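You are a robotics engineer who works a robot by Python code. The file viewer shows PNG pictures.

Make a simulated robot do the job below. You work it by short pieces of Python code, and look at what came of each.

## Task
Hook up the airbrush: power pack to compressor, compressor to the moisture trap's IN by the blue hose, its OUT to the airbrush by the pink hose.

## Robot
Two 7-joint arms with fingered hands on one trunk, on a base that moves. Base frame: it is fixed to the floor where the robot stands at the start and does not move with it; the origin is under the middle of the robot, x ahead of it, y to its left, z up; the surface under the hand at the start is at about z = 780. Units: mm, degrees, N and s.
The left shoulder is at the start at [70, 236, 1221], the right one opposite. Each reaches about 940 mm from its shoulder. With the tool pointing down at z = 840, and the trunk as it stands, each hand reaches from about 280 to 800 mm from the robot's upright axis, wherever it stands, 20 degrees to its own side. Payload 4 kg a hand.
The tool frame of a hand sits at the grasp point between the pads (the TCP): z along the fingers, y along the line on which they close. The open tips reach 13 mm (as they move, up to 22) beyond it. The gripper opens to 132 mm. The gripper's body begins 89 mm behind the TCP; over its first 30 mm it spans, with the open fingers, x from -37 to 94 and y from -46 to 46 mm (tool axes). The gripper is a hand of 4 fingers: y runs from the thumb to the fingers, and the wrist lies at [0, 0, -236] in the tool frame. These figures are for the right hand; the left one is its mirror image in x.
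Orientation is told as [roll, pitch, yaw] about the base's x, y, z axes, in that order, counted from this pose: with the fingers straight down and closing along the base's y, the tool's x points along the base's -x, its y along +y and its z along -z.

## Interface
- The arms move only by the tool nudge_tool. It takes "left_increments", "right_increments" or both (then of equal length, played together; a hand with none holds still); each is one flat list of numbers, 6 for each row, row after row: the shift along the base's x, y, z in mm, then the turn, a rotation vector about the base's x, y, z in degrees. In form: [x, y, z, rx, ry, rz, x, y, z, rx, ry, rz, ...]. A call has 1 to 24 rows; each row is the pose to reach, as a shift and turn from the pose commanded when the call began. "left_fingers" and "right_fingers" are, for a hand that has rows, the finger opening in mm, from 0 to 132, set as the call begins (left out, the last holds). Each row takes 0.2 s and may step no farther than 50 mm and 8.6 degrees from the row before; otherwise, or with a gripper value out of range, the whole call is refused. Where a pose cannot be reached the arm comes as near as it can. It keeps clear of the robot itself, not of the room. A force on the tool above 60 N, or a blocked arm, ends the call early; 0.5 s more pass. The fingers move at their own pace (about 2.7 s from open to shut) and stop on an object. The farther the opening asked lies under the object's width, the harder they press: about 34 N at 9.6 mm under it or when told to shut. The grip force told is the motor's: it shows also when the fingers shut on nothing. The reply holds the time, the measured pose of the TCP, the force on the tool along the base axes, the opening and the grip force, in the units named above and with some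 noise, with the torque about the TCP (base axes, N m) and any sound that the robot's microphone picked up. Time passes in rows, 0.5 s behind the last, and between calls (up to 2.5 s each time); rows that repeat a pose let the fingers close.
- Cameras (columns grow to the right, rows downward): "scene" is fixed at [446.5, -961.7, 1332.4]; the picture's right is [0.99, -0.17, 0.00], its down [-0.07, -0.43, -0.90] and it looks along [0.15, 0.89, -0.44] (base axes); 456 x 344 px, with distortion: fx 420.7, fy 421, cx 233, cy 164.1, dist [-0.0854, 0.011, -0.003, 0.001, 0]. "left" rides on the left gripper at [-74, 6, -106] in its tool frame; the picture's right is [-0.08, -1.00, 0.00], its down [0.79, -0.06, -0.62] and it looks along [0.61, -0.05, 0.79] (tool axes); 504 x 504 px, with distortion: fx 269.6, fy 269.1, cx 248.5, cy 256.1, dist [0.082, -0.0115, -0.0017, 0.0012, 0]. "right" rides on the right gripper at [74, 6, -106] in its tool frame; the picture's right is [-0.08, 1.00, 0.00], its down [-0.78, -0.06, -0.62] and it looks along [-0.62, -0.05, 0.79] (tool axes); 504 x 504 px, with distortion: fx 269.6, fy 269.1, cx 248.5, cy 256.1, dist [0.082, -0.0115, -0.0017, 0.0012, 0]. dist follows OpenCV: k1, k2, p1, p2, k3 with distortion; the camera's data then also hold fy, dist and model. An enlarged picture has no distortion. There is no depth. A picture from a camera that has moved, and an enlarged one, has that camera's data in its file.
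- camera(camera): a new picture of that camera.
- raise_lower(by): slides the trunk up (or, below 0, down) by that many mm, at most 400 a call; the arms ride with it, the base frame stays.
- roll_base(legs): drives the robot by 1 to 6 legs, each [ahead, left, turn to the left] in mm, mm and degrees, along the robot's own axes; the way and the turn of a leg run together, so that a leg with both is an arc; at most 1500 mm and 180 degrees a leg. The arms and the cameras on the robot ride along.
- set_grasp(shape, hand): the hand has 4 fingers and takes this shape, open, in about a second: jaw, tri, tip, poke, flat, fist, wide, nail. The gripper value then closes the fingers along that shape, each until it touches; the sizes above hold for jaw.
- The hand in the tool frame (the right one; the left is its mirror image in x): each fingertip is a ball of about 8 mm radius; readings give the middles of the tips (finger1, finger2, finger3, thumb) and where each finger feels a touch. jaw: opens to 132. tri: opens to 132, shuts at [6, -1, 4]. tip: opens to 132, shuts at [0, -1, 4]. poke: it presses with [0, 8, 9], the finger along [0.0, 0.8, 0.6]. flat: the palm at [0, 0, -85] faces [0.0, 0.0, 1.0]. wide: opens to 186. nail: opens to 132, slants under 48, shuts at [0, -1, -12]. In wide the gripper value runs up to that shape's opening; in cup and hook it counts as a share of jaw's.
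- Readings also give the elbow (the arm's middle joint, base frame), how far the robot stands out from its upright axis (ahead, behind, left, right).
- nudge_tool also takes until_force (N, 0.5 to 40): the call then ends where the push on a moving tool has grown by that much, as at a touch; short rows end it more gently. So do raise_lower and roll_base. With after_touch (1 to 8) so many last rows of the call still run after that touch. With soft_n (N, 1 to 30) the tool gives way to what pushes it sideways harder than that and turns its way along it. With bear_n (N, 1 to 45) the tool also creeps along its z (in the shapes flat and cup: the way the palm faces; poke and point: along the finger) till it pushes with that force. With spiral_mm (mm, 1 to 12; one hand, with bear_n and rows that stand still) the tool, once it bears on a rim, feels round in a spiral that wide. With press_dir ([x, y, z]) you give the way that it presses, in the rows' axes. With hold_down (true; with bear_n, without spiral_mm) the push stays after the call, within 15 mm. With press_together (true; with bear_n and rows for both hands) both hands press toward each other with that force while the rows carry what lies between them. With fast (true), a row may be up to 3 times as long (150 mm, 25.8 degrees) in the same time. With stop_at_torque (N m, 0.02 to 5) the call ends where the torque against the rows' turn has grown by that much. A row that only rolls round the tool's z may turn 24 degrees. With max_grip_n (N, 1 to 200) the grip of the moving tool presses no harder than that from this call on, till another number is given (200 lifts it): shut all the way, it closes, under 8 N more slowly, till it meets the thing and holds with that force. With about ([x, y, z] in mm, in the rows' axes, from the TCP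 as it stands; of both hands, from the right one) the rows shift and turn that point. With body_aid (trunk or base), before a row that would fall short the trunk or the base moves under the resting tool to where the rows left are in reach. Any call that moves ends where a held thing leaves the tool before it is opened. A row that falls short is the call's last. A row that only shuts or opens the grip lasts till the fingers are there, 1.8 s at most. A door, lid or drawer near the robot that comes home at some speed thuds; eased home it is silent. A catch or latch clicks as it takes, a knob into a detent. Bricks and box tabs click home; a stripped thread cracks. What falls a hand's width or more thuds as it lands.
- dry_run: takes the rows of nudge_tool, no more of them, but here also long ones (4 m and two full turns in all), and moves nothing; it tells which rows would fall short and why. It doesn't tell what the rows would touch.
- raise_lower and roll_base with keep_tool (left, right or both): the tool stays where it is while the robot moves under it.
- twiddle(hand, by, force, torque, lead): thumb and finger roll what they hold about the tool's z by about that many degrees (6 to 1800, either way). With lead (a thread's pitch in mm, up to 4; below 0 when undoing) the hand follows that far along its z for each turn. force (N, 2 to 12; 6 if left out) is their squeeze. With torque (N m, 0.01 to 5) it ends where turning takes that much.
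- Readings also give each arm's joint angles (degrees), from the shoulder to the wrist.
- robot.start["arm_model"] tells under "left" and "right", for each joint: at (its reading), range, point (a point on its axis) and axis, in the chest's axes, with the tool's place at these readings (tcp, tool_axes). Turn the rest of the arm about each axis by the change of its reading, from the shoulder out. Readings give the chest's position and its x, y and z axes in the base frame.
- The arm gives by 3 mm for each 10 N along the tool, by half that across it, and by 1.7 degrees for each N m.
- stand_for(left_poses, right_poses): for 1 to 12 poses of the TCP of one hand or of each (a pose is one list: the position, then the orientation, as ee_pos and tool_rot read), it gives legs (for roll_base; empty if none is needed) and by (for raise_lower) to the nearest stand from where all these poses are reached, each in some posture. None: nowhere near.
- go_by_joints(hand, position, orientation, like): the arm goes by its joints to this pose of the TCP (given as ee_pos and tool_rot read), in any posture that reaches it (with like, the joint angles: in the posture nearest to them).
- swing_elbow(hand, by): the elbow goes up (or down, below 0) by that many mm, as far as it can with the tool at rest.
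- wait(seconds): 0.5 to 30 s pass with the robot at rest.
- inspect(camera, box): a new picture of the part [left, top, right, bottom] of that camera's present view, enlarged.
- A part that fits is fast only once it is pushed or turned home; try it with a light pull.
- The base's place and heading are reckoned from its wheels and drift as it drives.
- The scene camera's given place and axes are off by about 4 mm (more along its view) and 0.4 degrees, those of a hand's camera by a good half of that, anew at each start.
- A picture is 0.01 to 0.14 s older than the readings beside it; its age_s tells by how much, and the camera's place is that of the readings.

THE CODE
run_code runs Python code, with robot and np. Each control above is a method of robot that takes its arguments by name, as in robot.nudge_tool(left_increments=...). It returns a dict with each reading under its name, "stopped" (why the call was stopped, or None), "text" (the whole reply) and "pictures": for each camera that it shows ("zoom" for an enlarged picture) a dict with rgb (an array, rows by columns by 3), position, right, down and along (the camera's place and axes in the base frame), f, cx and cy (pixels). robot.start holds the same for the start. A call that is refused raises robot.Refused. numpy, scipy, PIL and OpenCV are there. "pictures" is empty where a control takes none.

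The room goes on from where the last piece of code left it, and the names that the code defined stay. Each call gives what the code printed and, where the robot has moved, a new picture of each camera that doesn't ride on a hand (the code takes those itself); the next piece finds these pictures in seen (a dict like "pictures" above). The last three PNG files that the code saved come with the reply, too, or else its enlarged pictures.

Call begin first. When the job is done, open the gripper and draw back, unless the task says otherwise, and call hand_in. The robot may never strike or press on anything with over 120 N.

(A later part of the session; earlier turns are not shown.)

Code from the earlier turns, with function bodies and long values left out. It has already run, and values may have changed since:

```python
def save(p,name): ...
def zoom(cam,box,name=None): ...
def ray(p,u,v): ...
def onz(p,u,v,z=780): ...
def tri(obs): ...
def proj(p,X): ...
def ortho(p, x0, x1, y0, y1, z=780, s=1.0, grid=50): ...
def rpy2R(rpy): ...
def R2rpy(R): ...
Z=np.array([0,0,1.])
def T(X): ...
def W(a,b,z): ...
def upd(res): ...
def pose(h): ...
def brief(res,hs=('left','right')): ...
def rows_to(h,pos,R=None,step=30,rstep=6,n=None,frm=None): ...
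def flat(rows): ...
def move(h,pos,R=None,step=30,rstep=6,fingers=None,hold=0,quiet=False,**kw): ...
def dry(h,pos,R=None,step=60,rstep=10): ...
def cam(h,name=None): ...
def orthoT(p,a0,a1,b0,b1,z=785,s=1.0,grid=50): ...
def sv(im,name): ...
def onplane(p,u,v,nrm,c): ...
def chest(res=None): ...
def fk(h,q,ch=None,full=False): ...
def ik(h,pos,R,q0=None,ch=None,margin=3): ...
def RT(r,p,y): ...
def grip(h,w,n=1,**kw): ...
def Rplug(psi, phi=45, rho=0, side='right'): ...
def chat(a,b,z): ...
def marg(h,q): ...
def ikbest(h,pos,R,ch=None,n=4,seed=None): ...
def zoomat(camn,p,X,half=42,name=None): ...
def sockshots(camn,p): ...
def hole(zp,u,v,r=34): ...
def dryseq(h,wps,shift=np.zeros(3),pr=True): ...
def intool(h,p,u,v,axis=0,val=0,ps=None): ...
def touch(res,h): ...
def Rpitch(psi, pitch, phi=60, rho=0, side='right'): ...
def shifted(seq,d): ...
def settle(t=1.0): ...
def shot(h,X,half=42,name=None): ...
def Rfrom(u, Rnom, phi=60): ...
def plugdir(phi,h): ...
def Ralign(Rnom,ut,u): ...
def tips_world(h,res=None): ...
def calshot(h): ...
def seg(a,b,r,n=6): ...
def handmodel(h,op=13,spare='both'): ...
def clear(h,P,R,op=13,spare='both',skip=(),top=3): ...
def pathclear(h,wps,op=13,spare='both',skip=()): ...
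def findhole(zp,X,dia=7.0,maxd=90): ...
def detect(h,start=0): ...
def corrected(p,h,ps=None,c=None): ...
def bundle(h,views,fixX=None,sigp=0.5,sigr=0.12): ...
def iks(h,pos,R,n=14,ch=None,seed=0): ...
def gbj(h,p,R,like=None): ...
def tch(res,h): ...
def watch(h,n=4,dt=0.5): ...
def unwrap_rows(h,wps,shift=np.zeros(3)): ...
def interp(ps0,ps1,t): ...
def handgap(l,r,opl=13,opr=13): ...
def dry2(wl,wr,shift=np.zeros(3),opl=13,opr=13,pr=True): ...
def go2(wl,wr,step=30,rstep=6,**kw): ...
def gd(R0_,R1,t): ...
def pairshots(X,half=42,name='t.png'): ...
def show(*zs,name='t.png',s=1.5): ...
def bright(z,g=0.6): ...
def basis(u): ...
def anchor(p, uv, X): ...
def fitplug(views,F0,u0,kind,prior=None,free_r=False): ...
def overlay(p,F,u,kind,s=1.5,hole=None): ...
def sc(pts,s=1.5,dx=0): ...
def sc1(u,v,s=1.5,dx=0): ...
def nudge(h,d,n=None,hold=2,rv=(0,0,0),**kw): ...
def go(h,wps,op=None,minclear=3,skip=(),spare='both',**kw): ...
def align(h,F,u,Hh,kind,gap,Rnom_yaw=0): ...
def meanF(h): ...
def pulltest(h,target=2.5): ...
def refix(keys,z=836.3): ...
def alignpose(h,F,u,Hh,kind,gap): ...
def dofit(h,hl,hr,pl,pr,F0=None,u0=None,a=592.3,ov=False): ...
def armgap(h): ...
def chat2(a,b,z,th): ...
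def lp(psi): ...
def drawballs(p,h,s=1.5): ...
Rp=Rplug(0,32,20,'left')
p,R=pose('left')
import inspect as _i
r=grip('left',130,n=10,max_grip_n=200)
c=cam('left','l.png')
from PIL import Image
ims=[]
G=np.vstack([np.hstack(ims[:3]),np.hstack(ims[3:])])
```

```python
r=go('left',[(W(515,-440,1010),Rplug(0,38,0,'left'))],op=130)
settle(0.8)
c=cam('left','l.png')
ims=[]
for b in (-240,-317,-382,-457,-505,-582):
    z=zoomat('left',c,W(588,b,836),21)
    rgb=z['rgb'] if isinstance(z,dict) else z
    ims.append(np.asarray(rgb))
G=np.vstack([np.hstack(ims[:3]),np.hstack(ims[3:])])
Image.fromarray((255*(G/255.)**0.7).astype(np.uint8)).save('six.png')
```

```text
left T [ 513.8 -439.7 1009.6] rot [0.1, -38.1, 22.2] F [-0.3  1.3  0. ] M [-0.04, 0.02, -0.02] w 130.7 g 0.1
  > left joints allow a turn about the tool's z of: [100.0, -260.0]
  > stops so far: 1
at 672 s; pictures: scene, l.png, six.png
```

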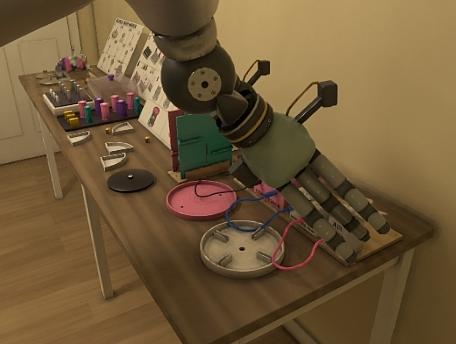

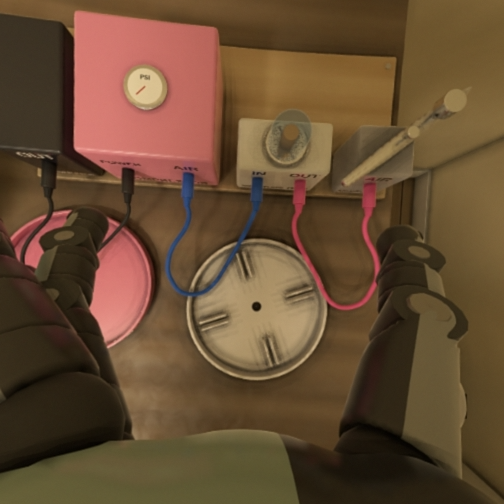

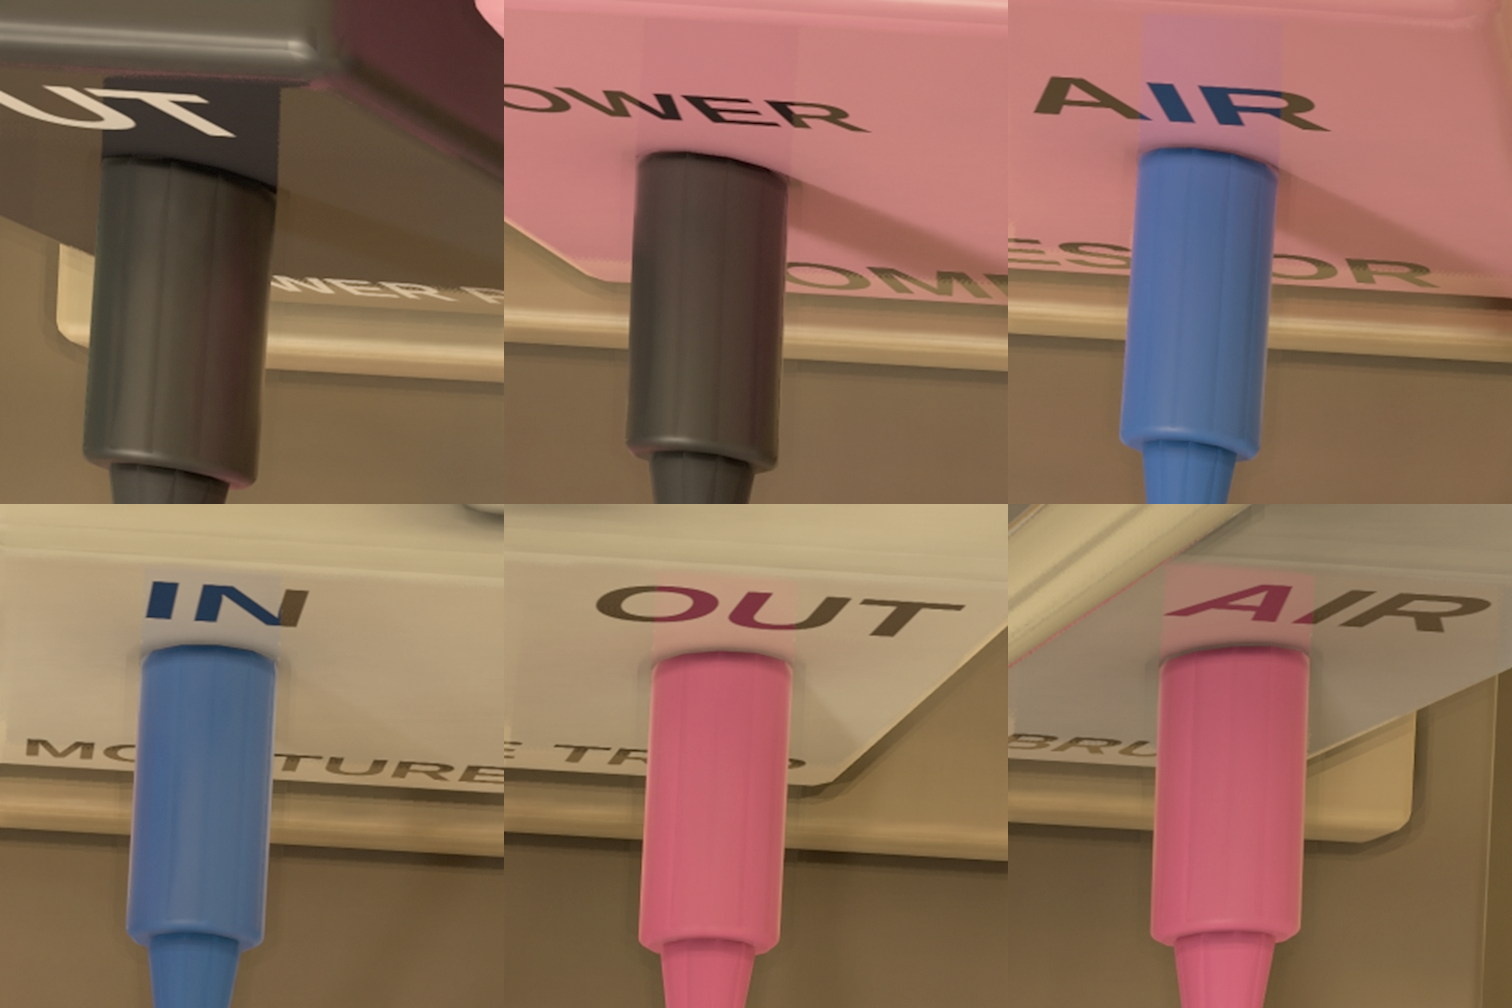

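```python
r=go('left',[(W(440,-400,1080),Rplug(0,38,0,'left'))],op=130)
r=robot.wait(seconds=3); brief(r)
c=cam('left','l.png')
s=robot.camera(camera='scene')['pictures']['scene']['rgb']
s0=robot.start['pictures']['scene']['rgb']
G=np.hstack([np.asarray(s0),np.asarray(s)])
Image.fromarray(G.astype(np.uint8)).resize((G.shape[1]*2,G.shape[0]*2),Image.LANCZOS).save('cmp.png')
```

```text
left T [ 443.5 -399.3 1079.1] rot [-0.5, -37.8, 22.6] F [ 0.2  0.3 -0.2] M [-0.01, 0.04, 0.02] w 130.7 g 0.0
  > left joints allow a turn about the tool's z of: [100.0, -240.0]
  > stops so far: 1
left T [ 443.1 -399.1 1079.3] rot [-0.4, -37.8, 22.6] F [-0.   0.4  0.4] M [-0.02, -0.01, -0.02] w 130.7 g 0.0
right T [ 401.3 -739.4 1058.5] rot [0.1, 45.0, -177.2] F [ 0.2 -0.1 -0.6] M [-0.01, 0.0, 0.0] w 130.8 g 0.0
  > left_mean force: [0.05, -0.02, -0.01]
  > right_mean force: [-0.07, -0.07, 0.1]
  > stops so far: 1
at 677 s; pictures: scene, l.png, cmp.png
```

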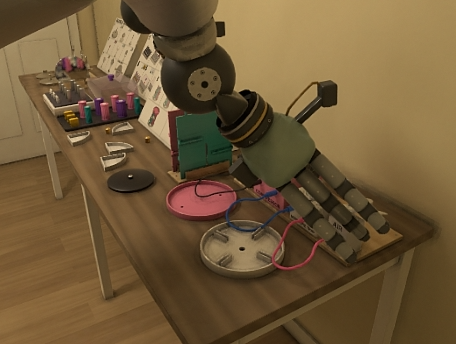

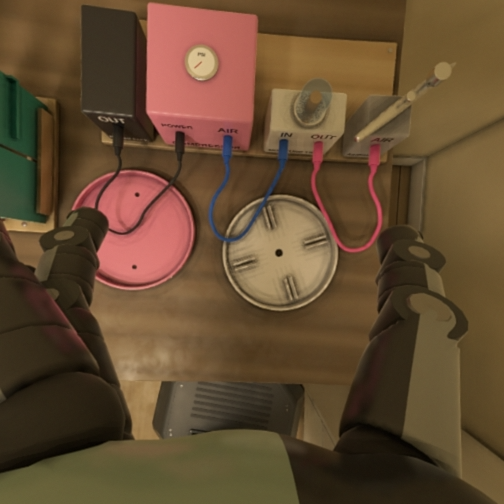

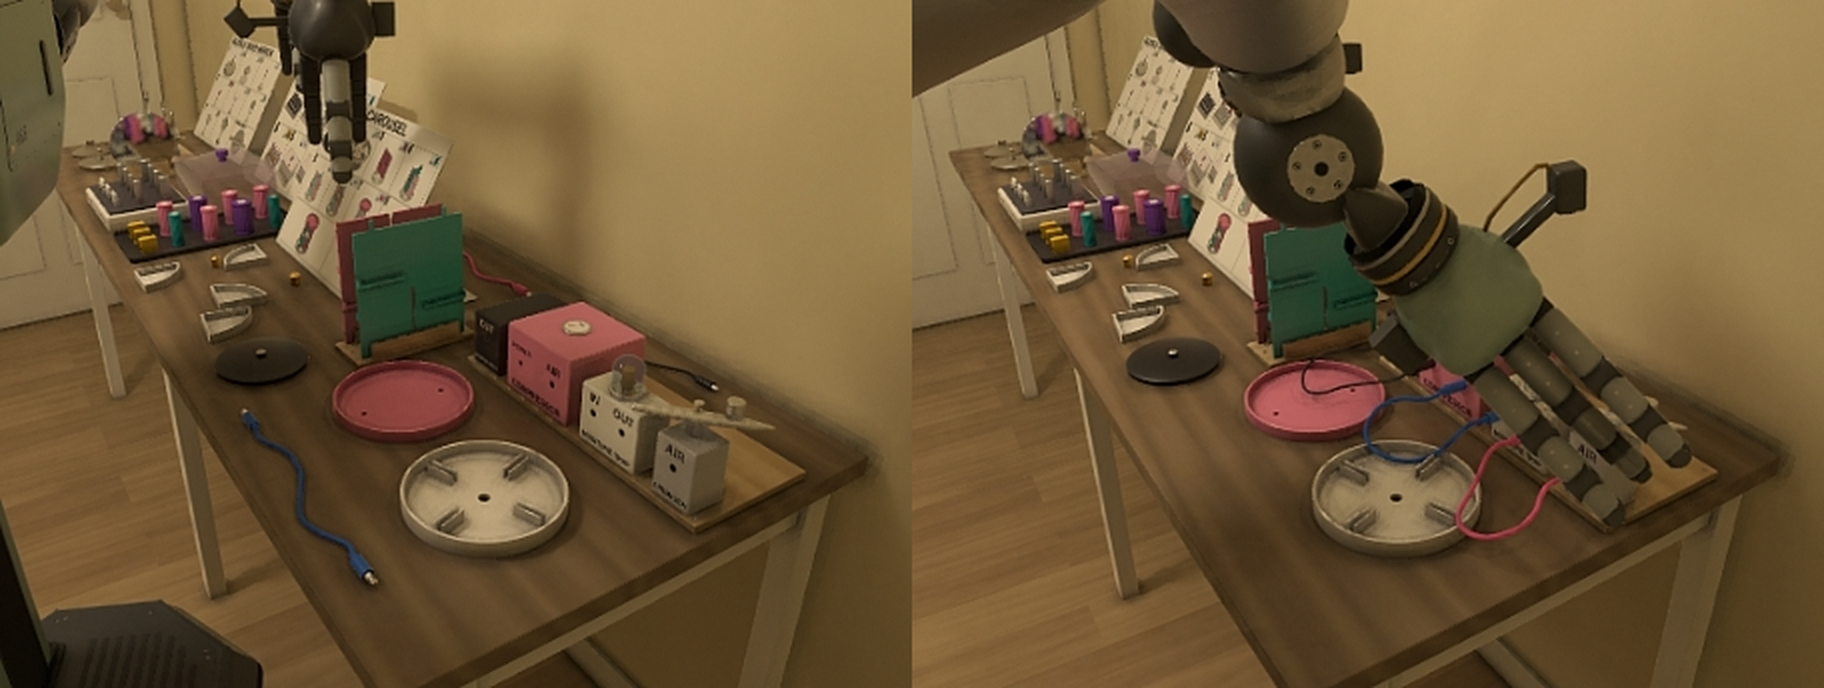

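Request:
hand_in()

```text
Handed in.
```

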